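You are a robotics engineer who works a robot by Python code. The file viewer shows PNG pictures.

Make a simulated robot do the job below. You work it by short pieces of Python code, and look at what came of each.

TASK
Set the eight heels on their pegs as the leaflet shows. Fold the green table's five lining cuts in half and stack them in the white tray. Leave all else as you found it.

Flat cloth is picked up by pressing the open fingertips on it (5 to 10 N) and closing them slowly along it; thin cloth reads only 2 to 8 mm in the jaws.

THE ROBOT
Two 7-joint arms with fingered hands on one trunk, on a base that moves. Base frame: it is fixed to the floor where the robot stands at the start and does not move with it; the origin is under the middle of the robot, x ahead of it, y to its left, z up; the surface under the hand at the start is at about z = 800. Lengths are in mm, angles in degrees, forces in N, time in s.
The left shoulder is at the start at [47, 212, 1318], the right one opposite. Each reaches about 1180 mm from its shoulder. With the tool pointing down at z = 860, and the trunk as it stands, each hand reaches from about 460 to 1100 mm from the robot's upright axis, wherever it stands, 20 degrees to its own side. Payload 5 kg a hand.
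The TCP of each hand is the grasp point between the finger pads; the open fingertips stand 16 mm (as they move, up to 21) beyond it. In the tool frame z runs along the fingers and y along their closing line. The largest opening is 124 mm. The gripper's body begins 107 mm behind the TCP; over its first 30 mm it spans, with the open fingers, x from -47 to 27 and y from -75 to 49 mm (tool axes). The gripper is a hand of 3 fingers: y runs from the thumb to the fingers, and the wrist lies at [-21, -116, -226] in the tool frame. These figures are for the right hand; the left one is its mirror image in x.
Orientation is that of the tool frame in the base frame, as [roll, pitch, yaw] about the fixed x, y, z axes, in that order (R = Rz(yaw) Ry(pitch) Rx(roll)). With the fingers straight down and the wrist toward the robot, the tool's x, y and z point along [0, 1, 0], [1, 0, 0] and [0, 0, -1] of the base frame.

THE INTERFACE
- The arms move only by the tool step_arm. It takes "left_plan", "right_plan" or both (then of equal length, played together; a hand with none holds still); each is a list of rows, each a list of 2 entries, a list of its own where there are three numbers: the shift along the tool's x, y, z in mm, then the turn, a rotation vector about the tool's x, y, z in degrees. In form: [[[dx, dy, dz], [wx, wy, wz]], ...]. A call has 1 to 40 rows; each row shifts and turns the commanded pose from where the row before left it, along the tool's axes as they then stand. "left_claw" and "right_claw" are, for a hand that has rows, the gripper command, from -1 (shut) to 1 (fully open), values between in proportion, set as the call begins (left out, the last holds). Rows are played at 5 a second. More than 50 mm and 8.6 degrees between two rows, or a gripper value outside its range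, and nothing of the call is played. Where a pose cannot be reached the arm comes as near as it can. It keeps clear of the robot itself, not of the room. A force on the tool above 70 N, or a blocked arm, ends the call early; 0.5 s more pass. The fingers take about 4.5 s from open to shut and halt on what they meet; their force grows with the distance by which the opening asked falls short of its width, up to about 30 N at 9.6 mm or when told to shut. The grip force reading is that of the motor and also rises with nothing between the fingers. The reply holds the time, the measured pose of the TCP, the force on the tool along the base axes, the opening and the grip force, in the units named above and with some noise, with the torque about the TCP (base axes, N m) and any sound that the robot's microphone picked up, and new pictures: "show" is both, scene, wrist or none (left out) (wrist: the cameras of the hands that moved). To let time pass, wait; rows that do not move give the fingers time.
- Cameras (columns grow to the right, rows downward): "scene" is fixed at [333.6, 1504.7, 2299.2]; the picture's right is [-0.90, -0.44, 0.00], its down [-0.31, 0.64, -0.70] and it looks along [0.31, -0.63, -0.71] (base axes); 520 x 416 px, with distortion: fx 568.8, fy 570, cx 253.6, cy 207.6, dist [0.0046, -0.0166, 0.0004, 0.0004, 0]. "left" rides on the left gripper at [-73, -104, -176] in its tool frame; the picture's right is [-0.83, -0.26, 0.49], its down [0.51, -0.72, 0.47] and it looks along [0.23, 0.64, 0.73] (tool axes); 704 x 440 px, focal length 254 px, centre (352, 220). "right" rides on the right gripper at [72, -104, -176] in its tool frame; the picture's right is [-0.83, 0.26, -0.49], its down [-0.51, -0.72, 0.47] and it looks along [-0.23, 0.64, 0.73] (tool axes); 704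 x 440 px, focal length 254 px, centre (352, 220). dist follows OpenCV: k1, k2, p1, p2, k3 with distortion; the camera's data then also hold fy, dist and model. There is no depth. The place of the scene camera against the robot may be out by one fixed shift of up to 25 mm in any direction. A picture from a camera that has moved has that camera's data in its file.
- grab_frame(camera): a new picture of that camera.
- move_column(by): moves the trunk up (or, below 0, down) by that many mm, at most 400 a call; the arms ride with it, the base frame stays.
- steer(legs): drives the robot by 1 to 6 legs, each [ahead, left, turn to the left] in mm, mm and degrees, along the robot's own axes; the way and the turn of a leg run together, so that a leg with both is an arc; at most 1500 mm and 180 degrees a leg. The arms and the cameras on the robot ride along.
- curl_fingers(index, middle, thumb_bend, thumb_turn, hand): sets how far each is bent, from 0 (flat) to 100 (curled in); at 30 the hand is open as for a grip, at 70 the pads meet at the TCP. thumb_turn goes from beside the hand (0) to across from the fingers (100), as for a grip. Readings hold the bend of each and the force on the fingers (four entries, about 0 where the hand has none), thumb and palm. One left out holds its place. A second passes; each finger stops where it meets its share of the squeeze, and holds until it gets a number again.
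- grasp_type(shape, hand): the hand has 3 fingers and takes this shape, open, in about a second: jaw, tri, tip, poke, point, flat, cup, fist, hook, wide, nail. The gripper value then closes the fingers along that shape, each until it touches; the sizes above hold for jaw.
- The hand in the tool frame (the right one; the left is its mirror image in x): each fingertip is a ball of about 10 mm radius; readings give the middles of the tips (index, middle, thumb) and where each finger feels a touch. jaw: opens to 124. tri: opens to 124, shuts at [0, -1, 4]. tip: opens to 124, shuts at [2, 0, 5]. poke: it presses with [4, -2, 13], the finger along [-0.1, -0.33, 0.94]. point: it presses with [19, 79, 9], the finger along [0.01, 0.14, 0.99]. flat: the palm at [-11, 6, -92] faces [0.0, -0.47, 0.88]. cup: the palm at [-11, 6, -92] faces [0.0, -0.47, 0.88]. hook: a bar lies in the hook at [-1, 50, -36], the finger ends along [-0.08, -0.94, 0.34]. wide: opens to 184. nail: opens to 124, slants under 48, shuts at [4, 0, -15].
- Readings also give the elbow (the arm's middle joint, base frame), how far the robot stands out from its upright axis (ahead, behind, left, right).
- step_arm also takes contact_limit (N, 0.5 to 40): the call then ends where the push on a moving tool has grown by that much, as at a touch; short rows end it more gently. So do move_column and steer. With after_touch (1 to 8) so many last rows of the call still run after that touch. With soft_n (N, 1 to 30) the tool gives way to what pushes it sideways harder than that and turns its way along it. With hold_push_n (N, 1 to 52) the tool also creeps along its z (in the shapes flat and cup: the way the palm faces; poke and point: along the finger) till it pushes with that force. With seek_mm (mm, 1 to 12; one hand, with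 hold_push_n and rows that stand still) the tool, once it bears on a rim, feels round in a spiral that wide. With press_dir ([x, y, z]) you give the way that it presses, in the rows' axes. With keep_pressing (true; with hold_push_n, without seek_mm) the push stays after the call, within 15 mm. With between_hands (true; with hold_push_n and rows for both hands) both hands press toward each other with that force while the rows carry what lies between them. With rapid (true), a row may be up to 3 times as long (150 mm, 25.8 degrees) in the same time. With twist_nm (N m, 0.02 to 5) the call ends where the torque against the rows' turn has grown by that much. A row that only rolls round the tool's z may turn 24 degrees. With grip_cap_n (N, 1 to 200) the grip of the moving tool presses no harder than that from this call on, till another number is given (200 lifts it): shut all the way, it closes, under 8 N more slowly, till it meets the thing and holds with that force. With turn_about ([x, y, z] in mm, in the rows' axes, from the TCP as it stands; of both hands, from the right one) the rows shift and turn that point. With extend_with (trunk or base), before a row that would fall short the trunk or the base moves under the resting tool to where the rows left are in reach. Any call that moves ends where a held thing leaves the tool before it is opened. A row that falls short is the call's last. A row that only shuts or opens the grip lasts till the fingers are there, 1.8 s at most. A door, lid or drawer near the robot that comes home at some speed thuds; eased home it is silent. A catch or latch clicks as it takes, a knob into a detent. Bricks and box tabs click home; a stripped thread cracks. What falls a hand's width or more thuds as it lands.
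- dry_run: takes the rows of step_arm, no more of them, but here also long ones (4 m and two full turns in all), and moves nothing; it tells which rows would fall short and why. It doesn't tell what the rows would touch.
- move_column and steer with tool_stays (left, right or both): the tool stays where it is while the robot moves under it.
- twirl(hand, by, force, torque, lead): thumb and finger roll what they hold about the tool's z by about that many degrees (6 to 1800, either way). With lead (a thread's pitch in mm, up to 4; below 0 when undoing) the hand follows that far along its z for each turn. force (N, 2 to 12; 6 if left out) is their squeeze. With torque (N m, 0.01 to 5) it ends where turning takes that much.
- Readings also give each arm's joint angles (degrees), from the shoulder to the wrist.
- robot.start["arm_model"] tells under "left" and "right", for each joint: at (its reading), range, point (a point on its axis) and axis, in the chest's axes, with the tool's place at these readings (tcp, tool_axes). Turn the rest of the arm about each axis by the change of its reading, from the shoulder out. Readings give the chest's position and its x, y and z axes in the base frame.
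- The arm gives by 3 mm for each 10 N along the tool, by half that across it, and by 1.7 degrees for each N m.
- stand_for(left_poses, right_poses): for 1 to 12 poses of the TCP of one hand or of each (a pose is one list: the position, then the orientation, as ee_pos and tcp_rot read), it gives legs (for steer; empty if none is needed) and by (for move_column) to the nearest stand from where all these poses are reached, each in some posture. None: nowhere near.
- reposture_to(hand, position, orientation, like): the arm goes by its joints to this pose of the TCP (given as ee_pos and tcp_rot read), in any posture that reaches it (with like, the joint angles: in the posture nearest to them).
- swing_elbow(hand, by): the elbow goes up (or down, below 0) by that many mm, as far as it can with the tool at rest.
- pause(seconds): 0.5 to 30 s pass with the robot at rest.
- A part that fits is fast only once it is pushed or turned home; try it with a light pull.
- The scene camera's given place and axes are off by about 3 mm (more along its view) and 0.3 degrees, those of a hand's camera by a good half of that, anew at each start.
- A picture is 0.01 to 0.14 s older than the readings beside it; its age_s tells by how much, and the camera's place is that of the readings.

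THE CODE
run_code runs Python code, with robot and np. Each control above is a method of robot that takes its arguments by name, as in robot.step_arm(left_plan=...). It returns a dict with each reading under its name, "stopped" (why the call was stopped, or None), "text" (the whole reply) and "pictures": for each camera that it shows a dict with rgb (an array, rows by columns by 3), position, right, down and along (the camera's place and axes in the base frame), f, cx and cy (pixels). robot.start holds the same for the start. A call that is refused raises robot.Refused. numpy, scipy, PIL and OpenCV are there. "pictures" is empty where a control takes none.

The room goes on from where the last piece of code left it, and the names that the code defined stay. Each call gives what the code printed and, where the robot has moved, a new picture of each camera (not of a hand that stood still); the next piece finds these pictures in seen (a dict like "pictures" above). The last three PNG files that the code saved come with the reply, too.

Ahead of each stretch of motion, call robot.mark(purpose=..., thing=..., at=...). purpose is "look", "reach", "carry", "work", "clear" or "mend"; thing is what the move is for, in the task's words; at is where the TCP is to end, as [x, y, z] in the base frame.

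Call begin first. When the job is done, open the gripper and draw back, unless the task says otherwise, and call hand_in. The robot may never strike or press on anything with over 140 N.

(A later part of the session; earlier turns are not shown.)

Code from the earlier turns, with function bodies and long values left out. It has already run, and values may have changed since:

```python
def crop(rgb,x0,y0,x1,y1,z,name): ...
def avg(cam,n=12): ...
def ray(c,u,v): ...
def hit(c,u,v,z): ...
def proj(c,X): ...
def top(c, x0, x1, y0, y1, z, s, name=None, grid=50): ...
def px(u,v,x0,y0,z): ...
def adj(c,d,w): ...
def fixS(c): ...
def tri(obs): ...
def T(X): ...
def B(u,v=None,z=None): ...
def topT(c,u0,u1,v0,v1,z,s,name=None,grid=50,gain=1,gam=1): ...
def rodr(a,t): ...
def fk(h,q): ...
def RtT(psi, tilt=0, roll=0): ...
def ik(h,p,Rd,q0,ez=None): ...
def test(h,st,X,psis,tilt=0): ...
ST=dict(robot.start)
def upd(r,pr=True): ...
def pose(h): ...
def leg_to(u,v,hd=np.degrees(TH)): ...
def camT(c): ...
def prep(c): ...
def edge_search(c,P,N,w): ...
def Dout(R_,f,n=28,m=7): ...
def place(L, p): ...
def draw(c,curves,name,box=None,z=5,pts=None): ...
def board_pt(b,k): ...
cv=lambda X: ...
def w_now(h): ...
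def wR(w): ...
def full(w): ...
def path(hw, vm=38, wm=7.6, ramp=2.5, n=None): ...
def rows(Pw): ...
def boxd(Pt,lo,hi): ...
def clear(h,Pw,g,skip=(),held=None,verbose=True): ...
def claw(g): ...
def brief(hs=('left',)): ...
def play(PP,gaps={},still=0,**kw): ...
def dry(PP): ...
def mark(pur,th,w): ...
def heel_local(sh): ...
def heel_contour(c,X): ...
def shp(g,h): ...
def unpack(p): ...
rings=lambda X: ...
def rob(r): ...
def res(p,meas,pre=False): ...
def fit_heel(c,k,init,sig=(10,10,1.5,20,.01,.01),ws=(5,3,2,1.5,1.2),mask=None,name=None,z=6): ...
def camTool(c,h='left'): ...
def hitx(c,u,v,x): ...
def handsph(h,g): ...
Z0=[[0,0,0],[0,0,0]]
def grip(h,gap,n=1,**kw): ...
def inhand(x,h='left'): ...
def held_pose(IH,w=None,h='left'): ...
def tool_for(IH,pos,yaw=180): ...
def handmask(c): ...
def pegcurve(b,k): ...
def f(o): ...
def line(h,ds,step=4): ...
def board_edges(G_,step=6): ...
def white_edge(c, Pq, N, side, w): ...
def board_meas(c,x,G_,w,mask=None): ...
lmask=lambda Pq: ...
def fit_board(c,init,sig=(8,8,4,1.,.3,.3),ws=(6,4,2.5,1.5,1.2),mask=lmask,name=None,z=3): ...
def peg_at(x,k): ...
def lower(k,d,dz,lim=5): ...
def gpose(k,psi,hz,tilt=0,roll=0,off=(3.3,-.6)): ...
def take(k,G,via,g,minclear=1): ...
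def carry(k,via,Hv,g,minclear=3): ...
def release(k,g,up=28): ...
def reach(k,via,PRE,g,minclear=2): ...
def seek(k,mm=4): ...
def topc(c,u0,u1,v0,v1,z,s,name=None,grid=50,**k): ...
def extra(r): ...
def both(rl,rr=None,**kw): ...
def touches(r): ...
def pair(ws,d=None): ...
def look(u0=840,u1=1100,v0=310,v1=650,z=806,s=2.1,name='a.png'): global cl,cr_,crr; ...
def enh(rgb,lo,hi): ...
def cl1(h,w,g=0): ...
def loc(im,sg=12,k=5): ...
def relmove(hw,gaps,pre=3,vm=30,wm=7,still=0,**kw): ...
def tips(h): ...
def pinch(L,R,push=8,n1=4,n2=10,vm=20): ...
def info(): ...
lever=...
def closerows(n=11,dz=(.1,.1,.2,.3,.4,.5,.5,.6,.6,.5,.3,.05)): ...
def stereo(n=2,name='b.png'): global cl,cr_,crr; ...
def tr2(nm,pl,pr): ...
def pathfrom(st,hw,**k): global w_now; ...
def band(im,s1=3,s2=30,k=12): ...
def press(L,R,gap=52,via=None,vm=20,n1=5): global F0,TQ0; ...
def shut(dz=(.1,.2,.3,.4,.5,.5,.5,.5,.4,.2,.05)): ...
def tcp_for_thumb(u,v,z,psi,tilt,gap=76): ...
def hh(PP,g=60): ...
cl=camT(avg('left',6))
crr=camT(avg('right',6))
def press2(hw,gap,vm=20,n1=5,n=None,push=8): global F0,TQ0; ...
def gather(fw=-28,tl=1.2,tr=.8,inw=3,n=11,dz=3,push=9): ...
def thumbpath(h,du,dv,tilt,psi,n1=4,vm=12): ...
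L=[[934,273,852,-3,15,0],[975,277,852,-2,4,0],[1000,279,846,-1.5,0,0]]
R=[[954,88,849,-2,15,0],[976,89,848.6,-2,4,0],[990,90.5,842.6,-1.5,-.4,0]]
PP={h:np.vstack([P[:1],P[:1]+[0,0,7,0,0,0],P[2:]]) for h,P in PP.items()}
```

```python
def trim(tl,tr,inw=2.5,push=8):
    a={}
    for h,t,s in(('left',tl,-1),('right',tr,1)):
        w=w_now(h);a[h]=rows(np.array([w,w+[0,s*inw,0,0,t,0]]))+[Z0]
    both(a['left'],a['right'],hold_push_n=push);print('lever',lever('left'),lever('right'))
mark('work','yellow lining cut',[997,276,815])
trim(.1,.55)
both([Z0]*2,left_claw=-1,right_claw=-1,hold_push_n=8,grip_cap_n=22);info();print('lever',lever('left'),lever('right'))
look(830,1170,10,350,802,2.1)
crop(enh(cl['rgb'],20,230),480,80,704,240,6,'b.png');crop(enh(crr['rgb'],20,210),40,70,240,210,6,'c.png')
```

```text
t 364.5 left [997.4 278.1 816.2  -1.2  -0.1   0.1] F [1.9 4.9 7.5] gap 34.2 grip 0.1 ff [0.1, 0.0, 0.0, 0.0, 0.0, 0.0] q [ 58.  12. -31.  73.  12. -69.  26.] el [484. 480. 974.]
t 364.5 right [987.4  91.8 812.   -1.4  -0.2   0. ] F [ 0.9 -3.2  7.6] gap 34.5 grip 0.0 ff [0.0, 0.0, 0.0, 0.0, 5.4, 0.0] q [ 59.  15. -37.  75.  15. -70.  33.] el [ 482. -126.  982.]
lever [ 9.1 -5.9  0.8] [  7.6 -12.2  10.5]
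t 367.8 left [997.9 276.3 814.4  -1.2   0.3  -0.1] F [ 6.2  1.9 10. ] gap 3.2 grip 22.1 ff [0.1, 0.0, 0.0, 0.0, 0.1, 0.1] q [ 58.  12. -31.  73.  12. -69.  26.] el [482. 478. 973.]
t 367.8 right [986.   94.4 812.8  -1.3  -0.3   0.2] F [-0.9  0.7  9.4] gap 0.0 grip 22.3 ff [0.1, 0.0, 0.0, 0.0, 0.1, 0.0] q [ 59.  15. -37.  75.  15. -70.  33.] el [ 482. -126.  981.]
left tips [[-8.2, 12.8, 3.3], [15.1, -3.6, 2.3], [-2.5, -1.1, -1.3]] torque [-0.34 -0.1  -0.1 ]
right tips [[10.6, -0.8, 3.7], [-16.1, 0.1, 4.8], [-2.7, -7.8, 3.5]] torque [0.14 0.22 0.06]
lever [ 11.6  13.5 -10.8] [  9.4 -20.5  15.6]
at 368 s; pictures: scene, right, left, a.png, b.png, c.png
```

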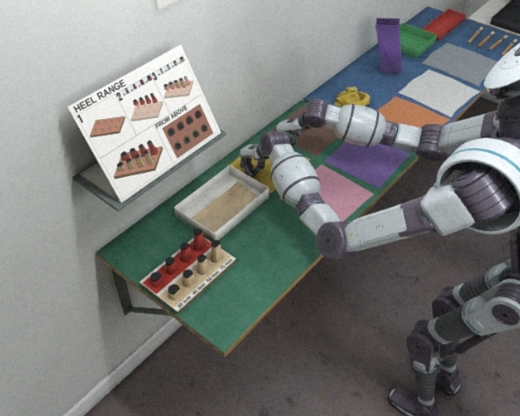

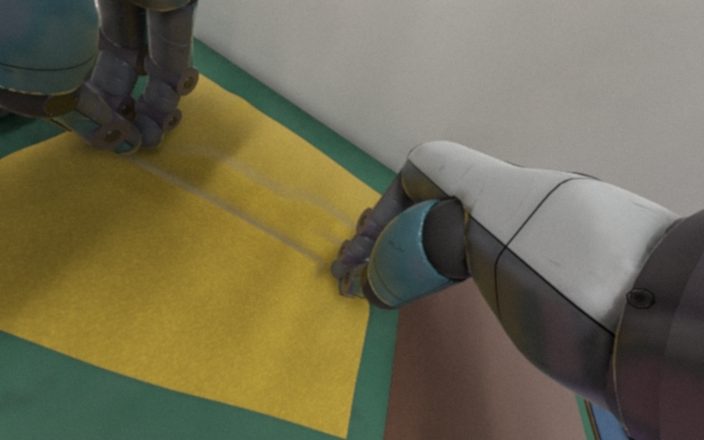

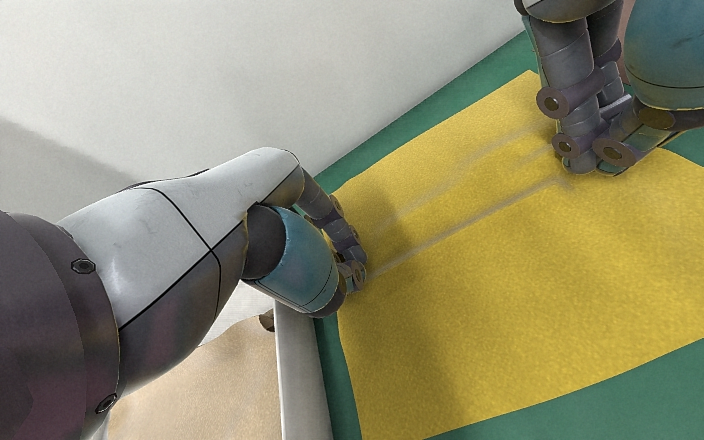

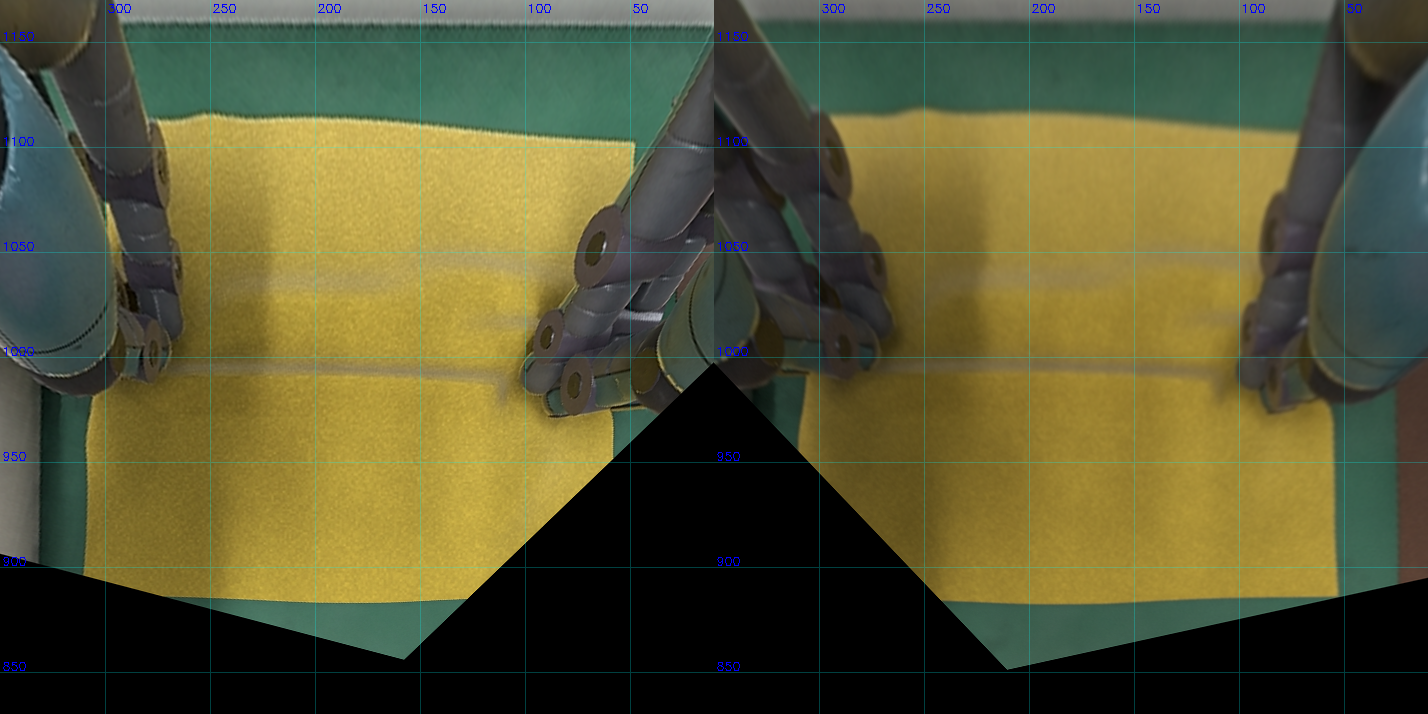

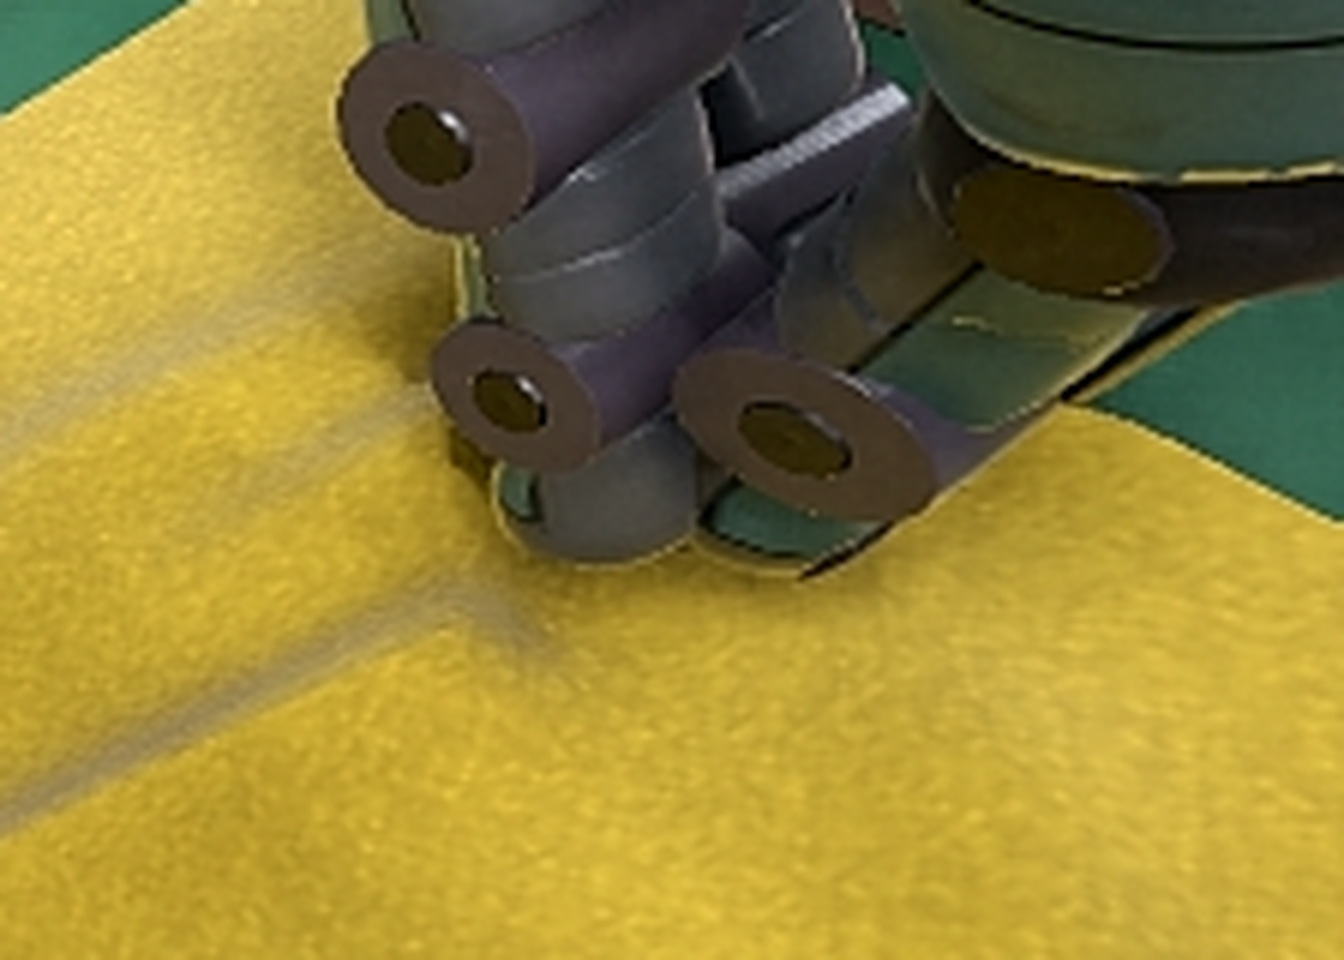

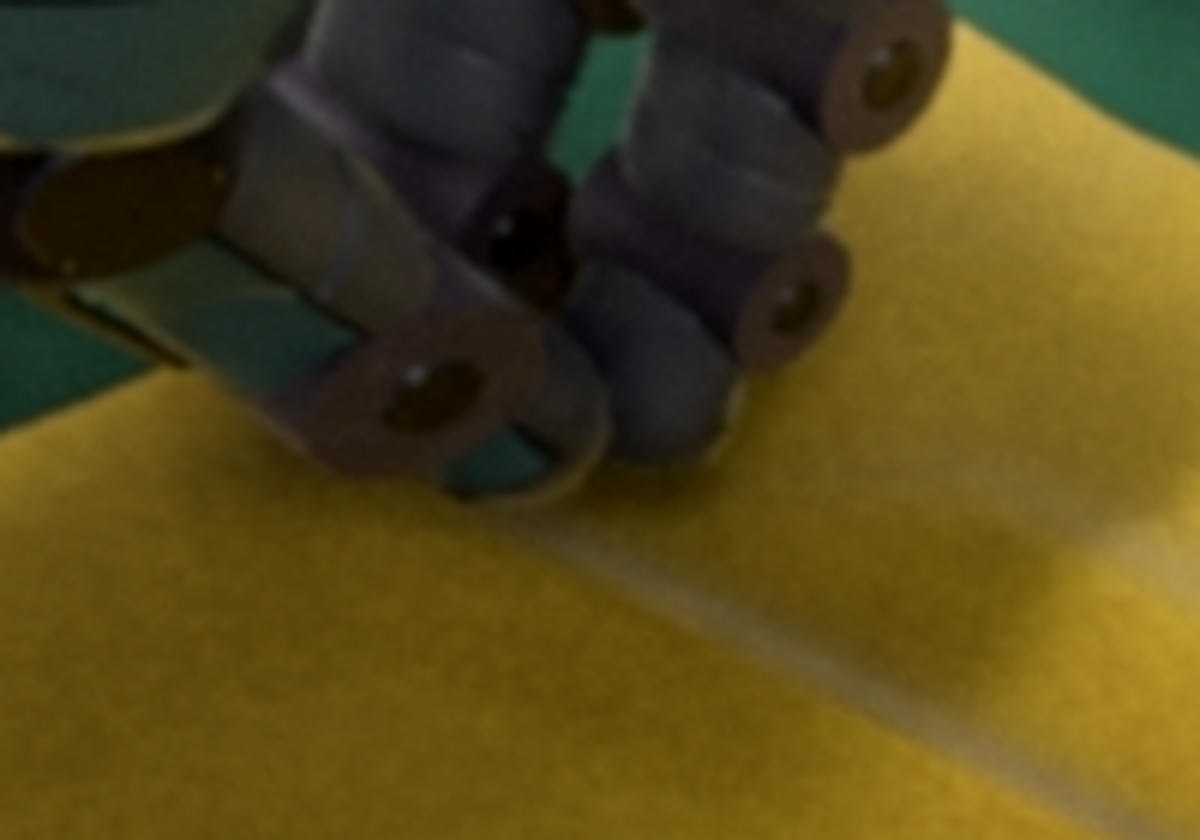

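```python
wl,wr=w_now('left'),w_now('right')
def ramp(w0,w1,n,z0):
    out=[w0]
    for i in range(1,n+1):
        x=w0+(np.array(w1,float)-w0)*i/n;x[2]=z0;out.append(x)
    return np.array(out)
PP={'left':ramp(wl,[998.5,279,0,-1.5,-.2,0],12,wl[2]+22),'right':ramp(wr,[991.7,90.5,0,-1.5,-.5,0],12,wr[2]+21)}
mark('mend','yellow lining cut',[998.5,279,816])
r=play(PP,gaps={'left':72,'right':72})
look(830,1170,10,350,802,2.1)
```

```text
t 370.7 left [997.5 278.2 829.   -1.4  -0.8   0.5] F [ 1.5  1.5 -1.5] gap 70.8 grip 0.1 ff [0.1, 0.0, 0.1, 0.1, 0.0, 0.1] q [ 59.  12. -31.  74.  13. -72.  26.] el [488. 479. 978.]
t 370.7 right [993.2  89.2 829.   -1.3  -0.6  -0.3] F [-0.1 -0.1  0. ] gap 71.3 grip 0.1 ff [0.0, 0.0, 0.1, 0.0, 0.0, 0.0] q [ 60.  15. -36.  75.  15. -71.  32.] el [ 489. -126.  989.]
["left joints allow a turn about the tool's z of: [100.0, -50.0]", "right joints allow a turn about the tool's z of: [50.0, -100.0]"]
at 371 s; pictures: scene, right, left, a.png
```

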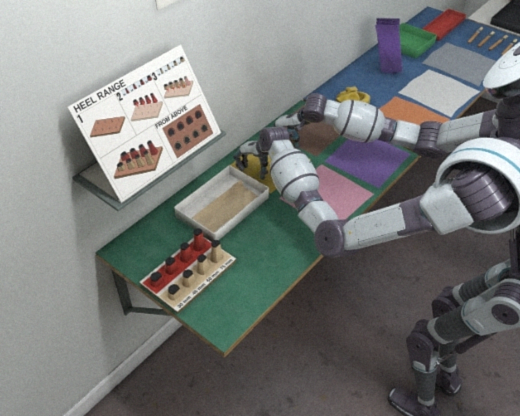

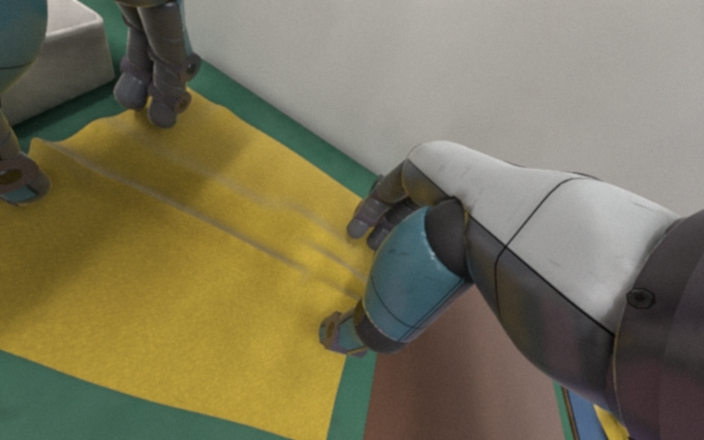

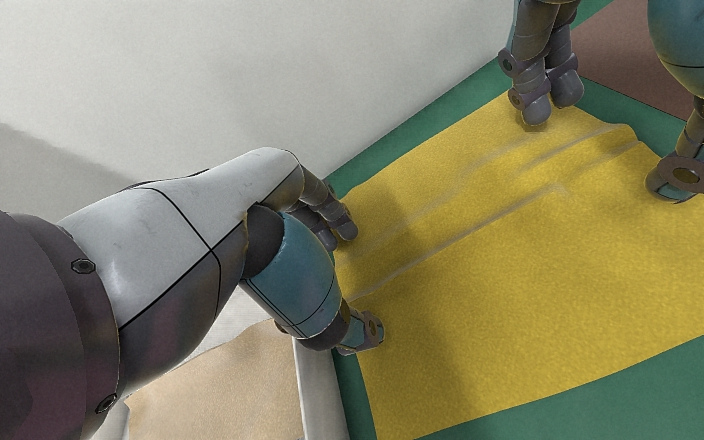

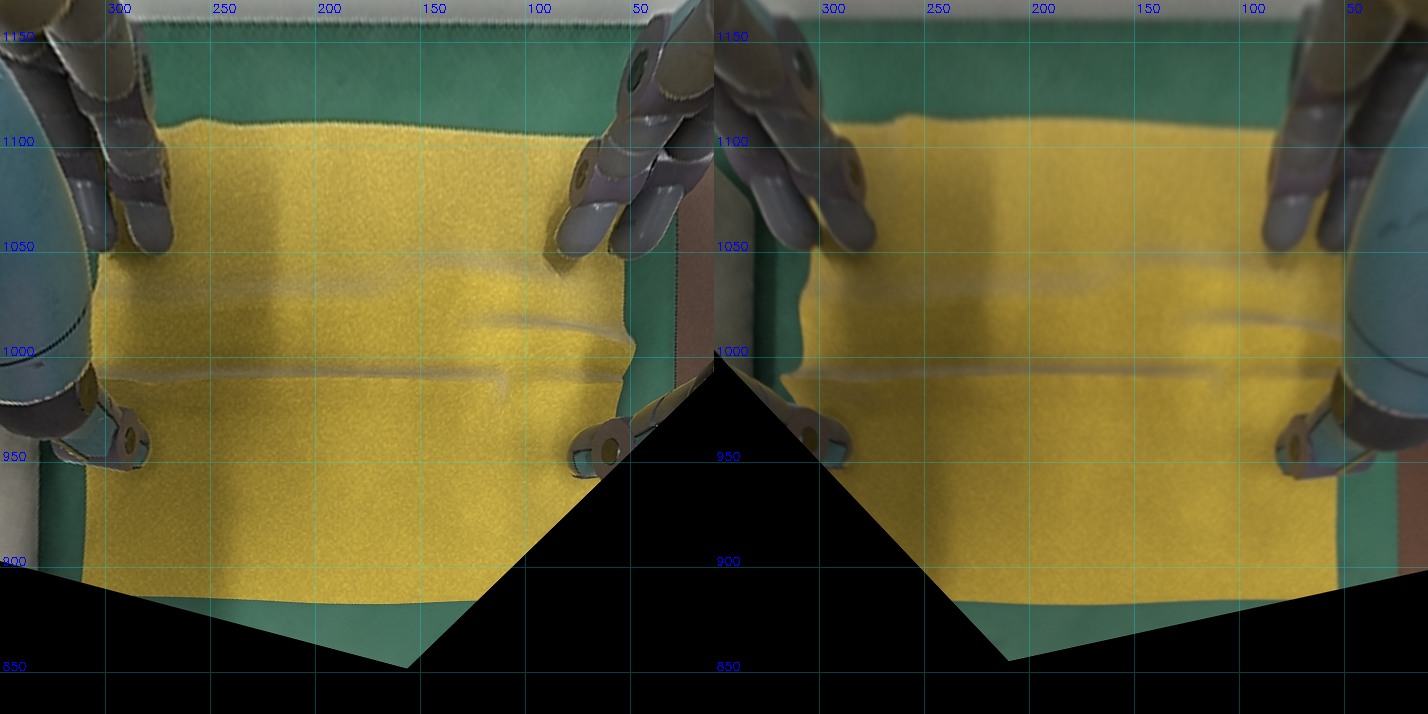

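```python
press2({'left':[[997.5,279,823,-1,-.15,0]],'right':[[992.5,90.5,819.6,-1,-.5,0]]},52,vm=6,n=4,n1=5)
```

```text
left 4 rows; ik err 0.0; q [ 58.  12. -31.  74.  13. -70.  26.] hand-table 7@4; hand-tray 26@4;
right 4 rows; ik err 0.0; q [ 60.  15. -36.  75.  15. -70.  32.] hand-table 3@4;
t 372.0 left [997.3 279.5 823.6  -1.3  -0.   -0.2] F [ 1.5  1.5 -1.7] gap 51.6 grip 0.1 ff [0.1, 0.0, 0.1, 0.0, 0.0, 0.0] q [ 58.  12. -31.  74.  13. -70.  26.] el [483. 481. 974.]
t 372.0 right [993.   90.7 819.3  -1.3  -0.3   0. ] F [ 0.3 -0.2 -0.1] gap 51.9 grip 0.0 ff [0.0, 0.0, 0.1, 0.0, 0.0, 0.1] q [ 60.  15. -36.  74.  15. -70.  32.] el [ 485. -125.  985.]
["left joints allow a turn about the tool's z of: [100.0, -50.0]", "right joints allow a turn about the tool's z of: [50.0, -100.0]"]
t 373.2 left [996.8 279.4 815.6  -1.4   0.   -0.3] F [ 2.8  0.6 10.8] gap 52.2 grip 0.2 ff [0.4, 0.1, 0.0, 0.0, 3.7, 0.0] q [ 58.  12. -31.  73.  13. -69.  26.] el [482. 480. 974.]
t 373.2 right [992.3  90.9 812.3  -1.3  -0.4   0.1] F [1.5 0.1 8.8] gap 52.2 grip 0.0 ff [0.1, 0.0, 0.1, 0.0, 0.0, 0.0] q [ 59.  15. -36.  74.  15. -69.  32.] el [ 485. -123.  984.]
lever [ 12.5 -16.   10.8] [  8.9 -12.   -3.1]
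left tips [[-8.7, 34.8, 5.0], [15.6, 36.2, 4.9], [0.3, -37.0, 4.3]] torque [-0.14  0.31 -0.12]
right tips [[9.4, 35.7, 5.3], [-15.1, 36.2, 5.2], [-0.2, -36.4, 2.7]] torque [0.01 0.16 0.03]
at 373 s; pictures: scene, right, left
```

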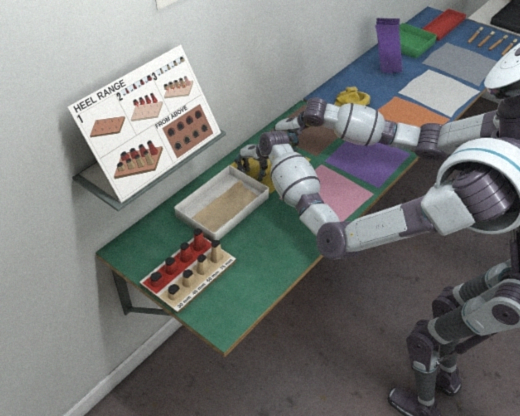

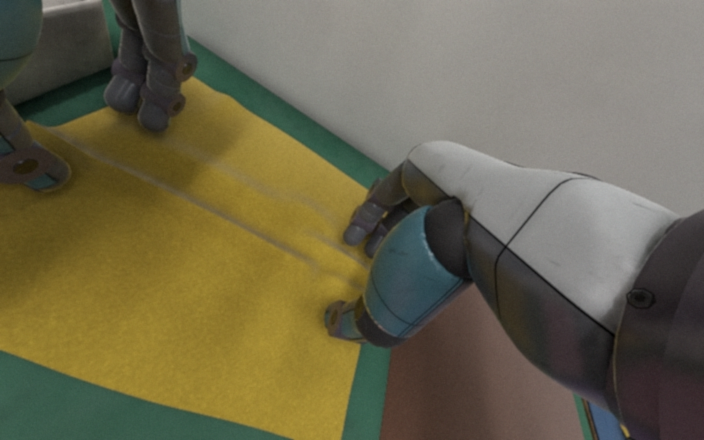

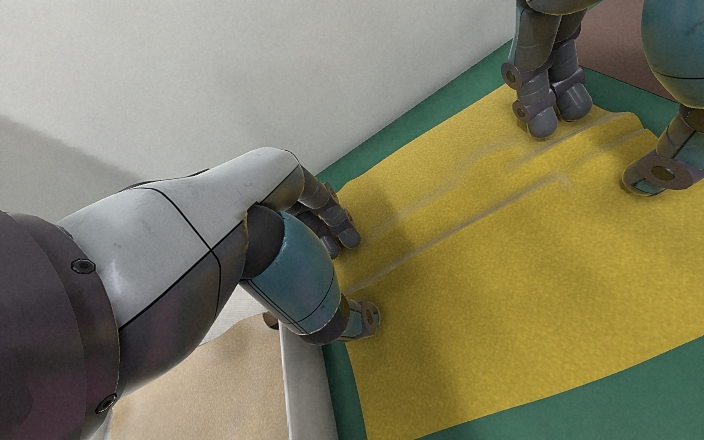

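```python
mark('work','yellow lining cut',[997,279,815])
both([Z0],left_claw=claw(24),right_claw=claw(24),hold_push_n=8,grip_cap_n=22);info();print('lever',lever('left'),lever('right'))
look(830,1170,10,350,802,2.1)
crop(enh(cl['rgb'],20,230),480,80,704,240,6,'b.png');crop(enh(crr['rgb'],20,210),40,70,240,210,6,'c.png')
```

```text
t 375.4 left [997.7 279.  814.   -1.3   0.4  -0.4] F [ 4.9  1.3 10.5] gap 16.2 grip 1.9 ff [1.0, 0.0, 0.0, 0.0, 4.2, 0.0] q [ 58.  12. -31.  73.  13. -68.  26.] el [481. 480. 972.]
t 375.4 right [992.5  91.  810.7  -1.3   0.1   0. ] F [ 2.  -0.7 11.4] gap 16.5 grip 1.2 ff [0.0, 0.0, 0.0, 0.0, 3.2, 0.0] q [ 59.  15. -36.  74.  14. -69.  32.] el [ 484. -122.  983.]
left tips [[-7.9, 9.7, 4.0], [15.8, 16.7, 5.0], [-1.6, -12.9, -0.1]] torque [-0.28  0.11 -0.13]
right tips [[7.7, 12.0, 3.1], [-15.4, 14.8, 3.9], [-0.1, -13.6, 1.0]] torque [ 0.03 -0.01  0.06]
lever [12.2 -0.   0. ] [11.5  5.5 -0.4]
at 375 s; pictures: scene, right, left, a.png, b.png, c.png
```

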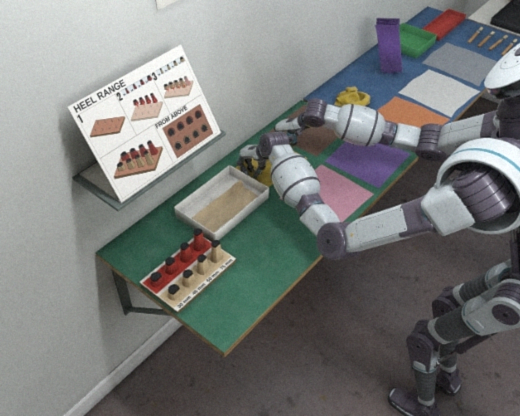

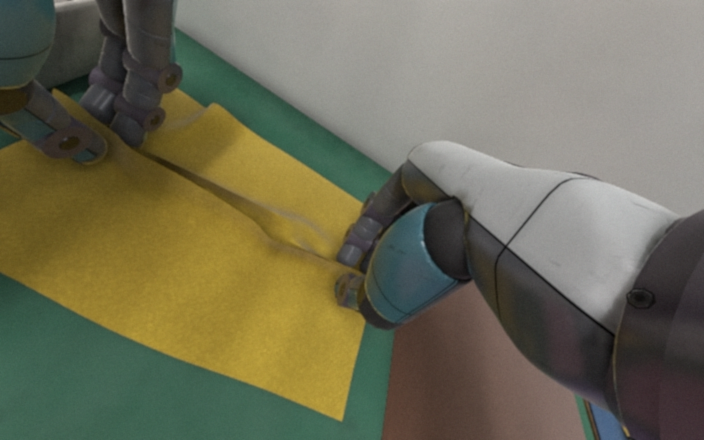

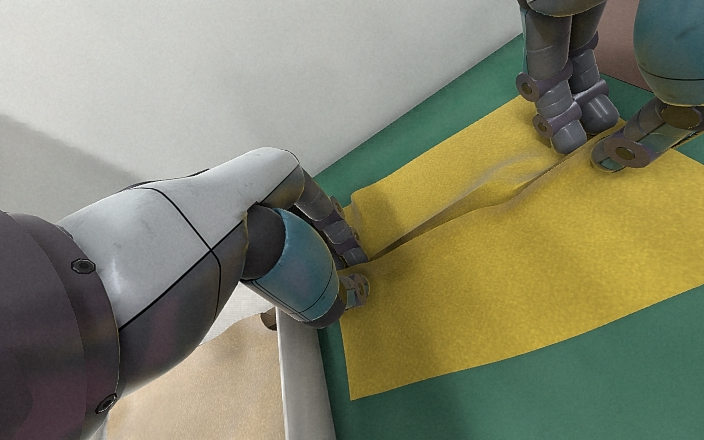

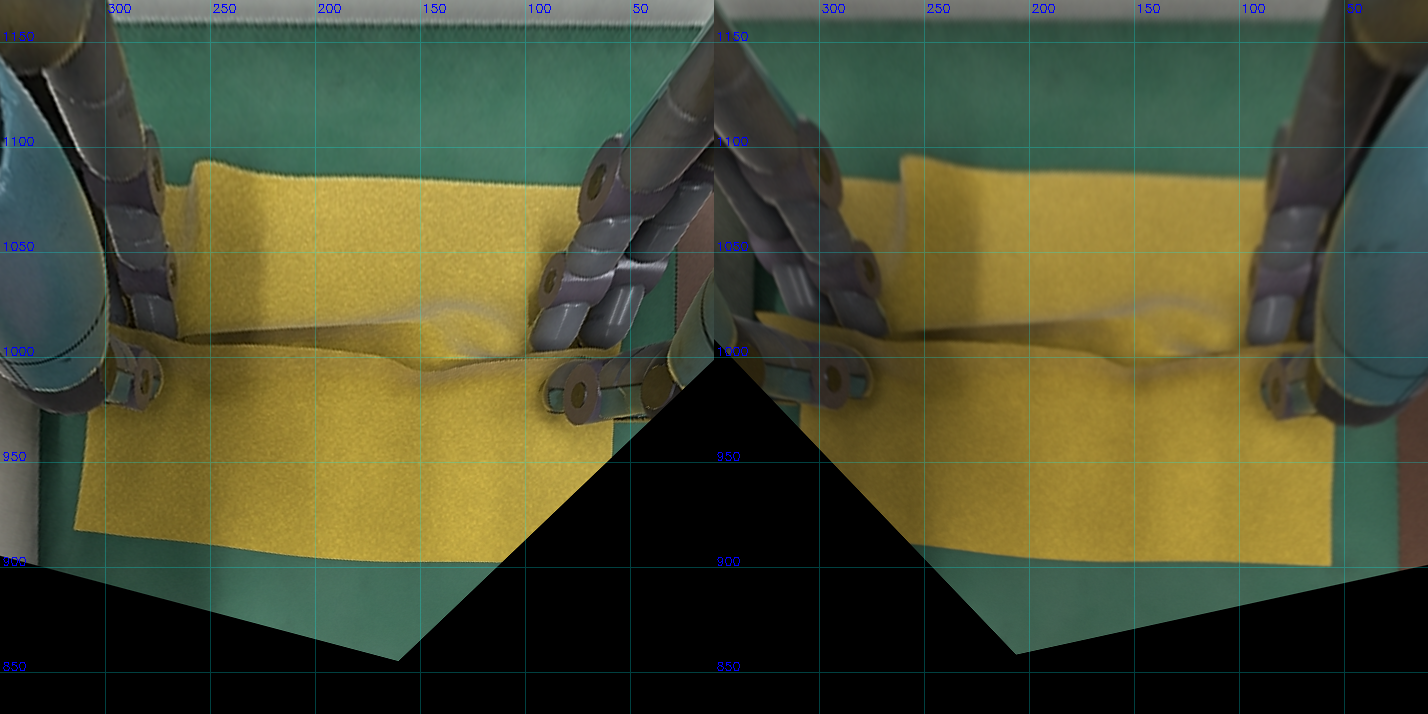

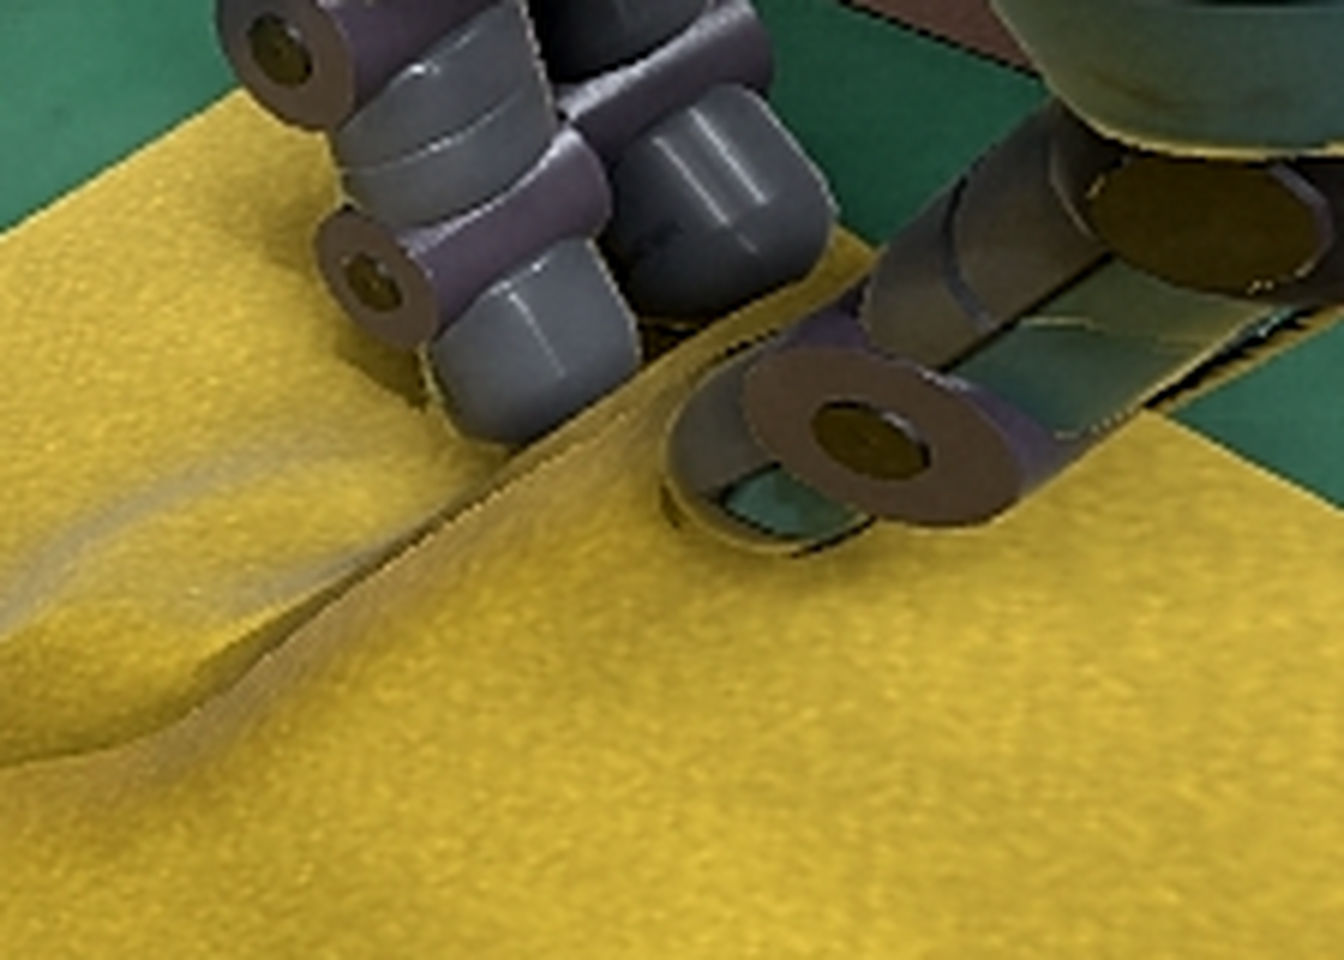

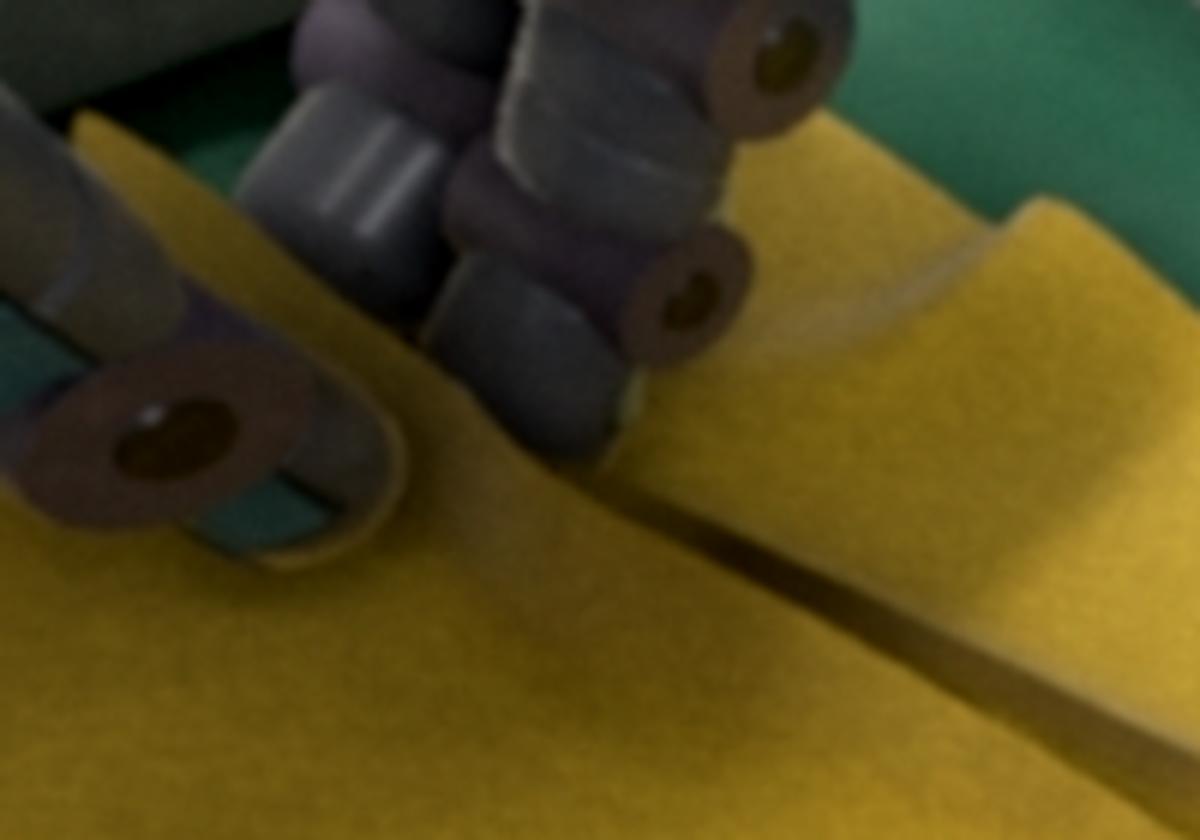

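```python
both([Z0]*2,left_claw=-1,right_claw=-1,hold_push_n=7,grip_cap_n=22);info()
wl,wr=w_now('left'),w_now('right')
def lift_ease(wl,wr,inw=4):
    a={}
    for h,w,s in(('left',wl,-1),('right',wr,1)):
        a[h]=rows(np.array([w+np.array([0,s*inw,6,0,0,0])*i/3 for i in range(4)]))+[Z0]*2
    both(a['left'],a['right']);info()
lift_ease(wl,wr)
wl,wr=w_now('left'),w_now('right');D_RL=np.array([-3.3,wr[1]-wl[1],-3.4]);print(D_RL)
L=[[995,wl[1],850,-1,0,0],[950,wl[1]+10,935,0,0,0],[890,wl[1]+50,975,0,0,0]]
PP=path(pair(L),vm=22,ramp=4)
for h in PP: clear(h,PP[h],0)
mark('carry','yellow lining cut',L[-1])
r=play(PP,still=2)
stereo(1)
cs=avg('scene',2);crop(cs['rgb'],210,110,330,230,8,'c.png')
```

```text
t 376.5 left [996.9 279.  814.8  -1.4   0.1  -0.4] F [0.9 0.1 6.7] gap 8.1 grip 22.1 ff [0.0, 0.1, 0.1, 0.1, 0.1, 0.1] q [ 58.  12. -31.  73.  13. -69.  26.] el [481. 480. 972.]
t 376.5 right [992.7  90.6 811.   -1.4   0.1   0.1] F [ 2.3 -0.4  6.3] gap 8.4 grip 21.5 ff [0.1, 0.1, 0.0, 0.0, 0.1, 0.0] q [ 59.  15. -36.  74.  14. -69.  32.] el [ 483. -124.  982.]
left tips [[-8.0, 8.0, 4.0], [14.9, 10.9, 3.2], [0.0, -11.5, 1.6]] torque [-0.27  0.13 -0.12]
right tips [[9.6, 10.8, 4.0], [-15.8, 7.8, 1.9], [1.0, -7.1, 0.9]] torque [ 0.08 -0.04  0.01]
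t 378.6 left [997.6 275.7 816.4  -1.3  -0.   -0.2] F [ 1.9  1.2 -1.1] gap 7.0 grip 21.9 ff [0.0, 0.0, 0.1, 0.0, 0.1, 0.0] q [ 58.  12. -31.  73.  12. -69.  26.] el [482. 478. 973.]
t 378.6 right [992.5  95.4 812.9  -1.3  -0.3   0. ] F [ 0.3 -0.7  0.1] gap 3.5 grip 21.7 ff [0.1, 0.1, 0.0, 0.0, 0.1, 0.0] q [ 59.  14. -36.  74.  14. -70.  32.] el [ 485. -121.  983.]
left tips [[-9.1, 8.0, 4.2], [15.0, 9.3, 2.9], [0.0, -11.5, 1.6]] torque [-0.21  0.12 -0.13]
right tips [[8.5, 10.1, 5.0], [-14.9, 6.6, 2.7], [-0.4, -8.0, 1.6]] torque [0.1  0.04 0.06]
[  -3.3       -180.2402182   -3.4      ]
left 14 rows; ik err 0.0; q [ 54.  20. -25. 103.  17. -93.  28.] hand-table 0@0; hand-tray 29@0;
right 14 rows; ik err 0.0; q [ 59.  16. -36. 101.  15. -94.  37.] hand-table -3@0;
t 382.6 left [890.2 325.4 975.5   0.1  -0.3  -0.2] F [ 1.1  1.2 -1.8] gap 7.0 grip 21.4 ff [0.0, 0.1, 0.0, 0.0, 0.1, 0.0] q [ 55.  20. -25. 103.  17. -94.  28.] el [454. 546. 970.]
t 382.6 right [887.7 144.8 972.6   0.2  -0.2   0.2] F [-0.1 -0.3  0.2] gap 3.2 grip 22.3 ff [0.1, 0.0, 0.0, 0.0, 0.1, 0.0] q [ 59.  16. -36. 101.  16. -94.  37.] el [ 483. -135.  985.]
["left joints allow a turn about the tool's z of: [210.0, -40.0]", "right joints allow a turn about the tool's z of: [40.0, -210.0]"]
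at 383 s; pictures: scene, right, left, b.png, c.png
```

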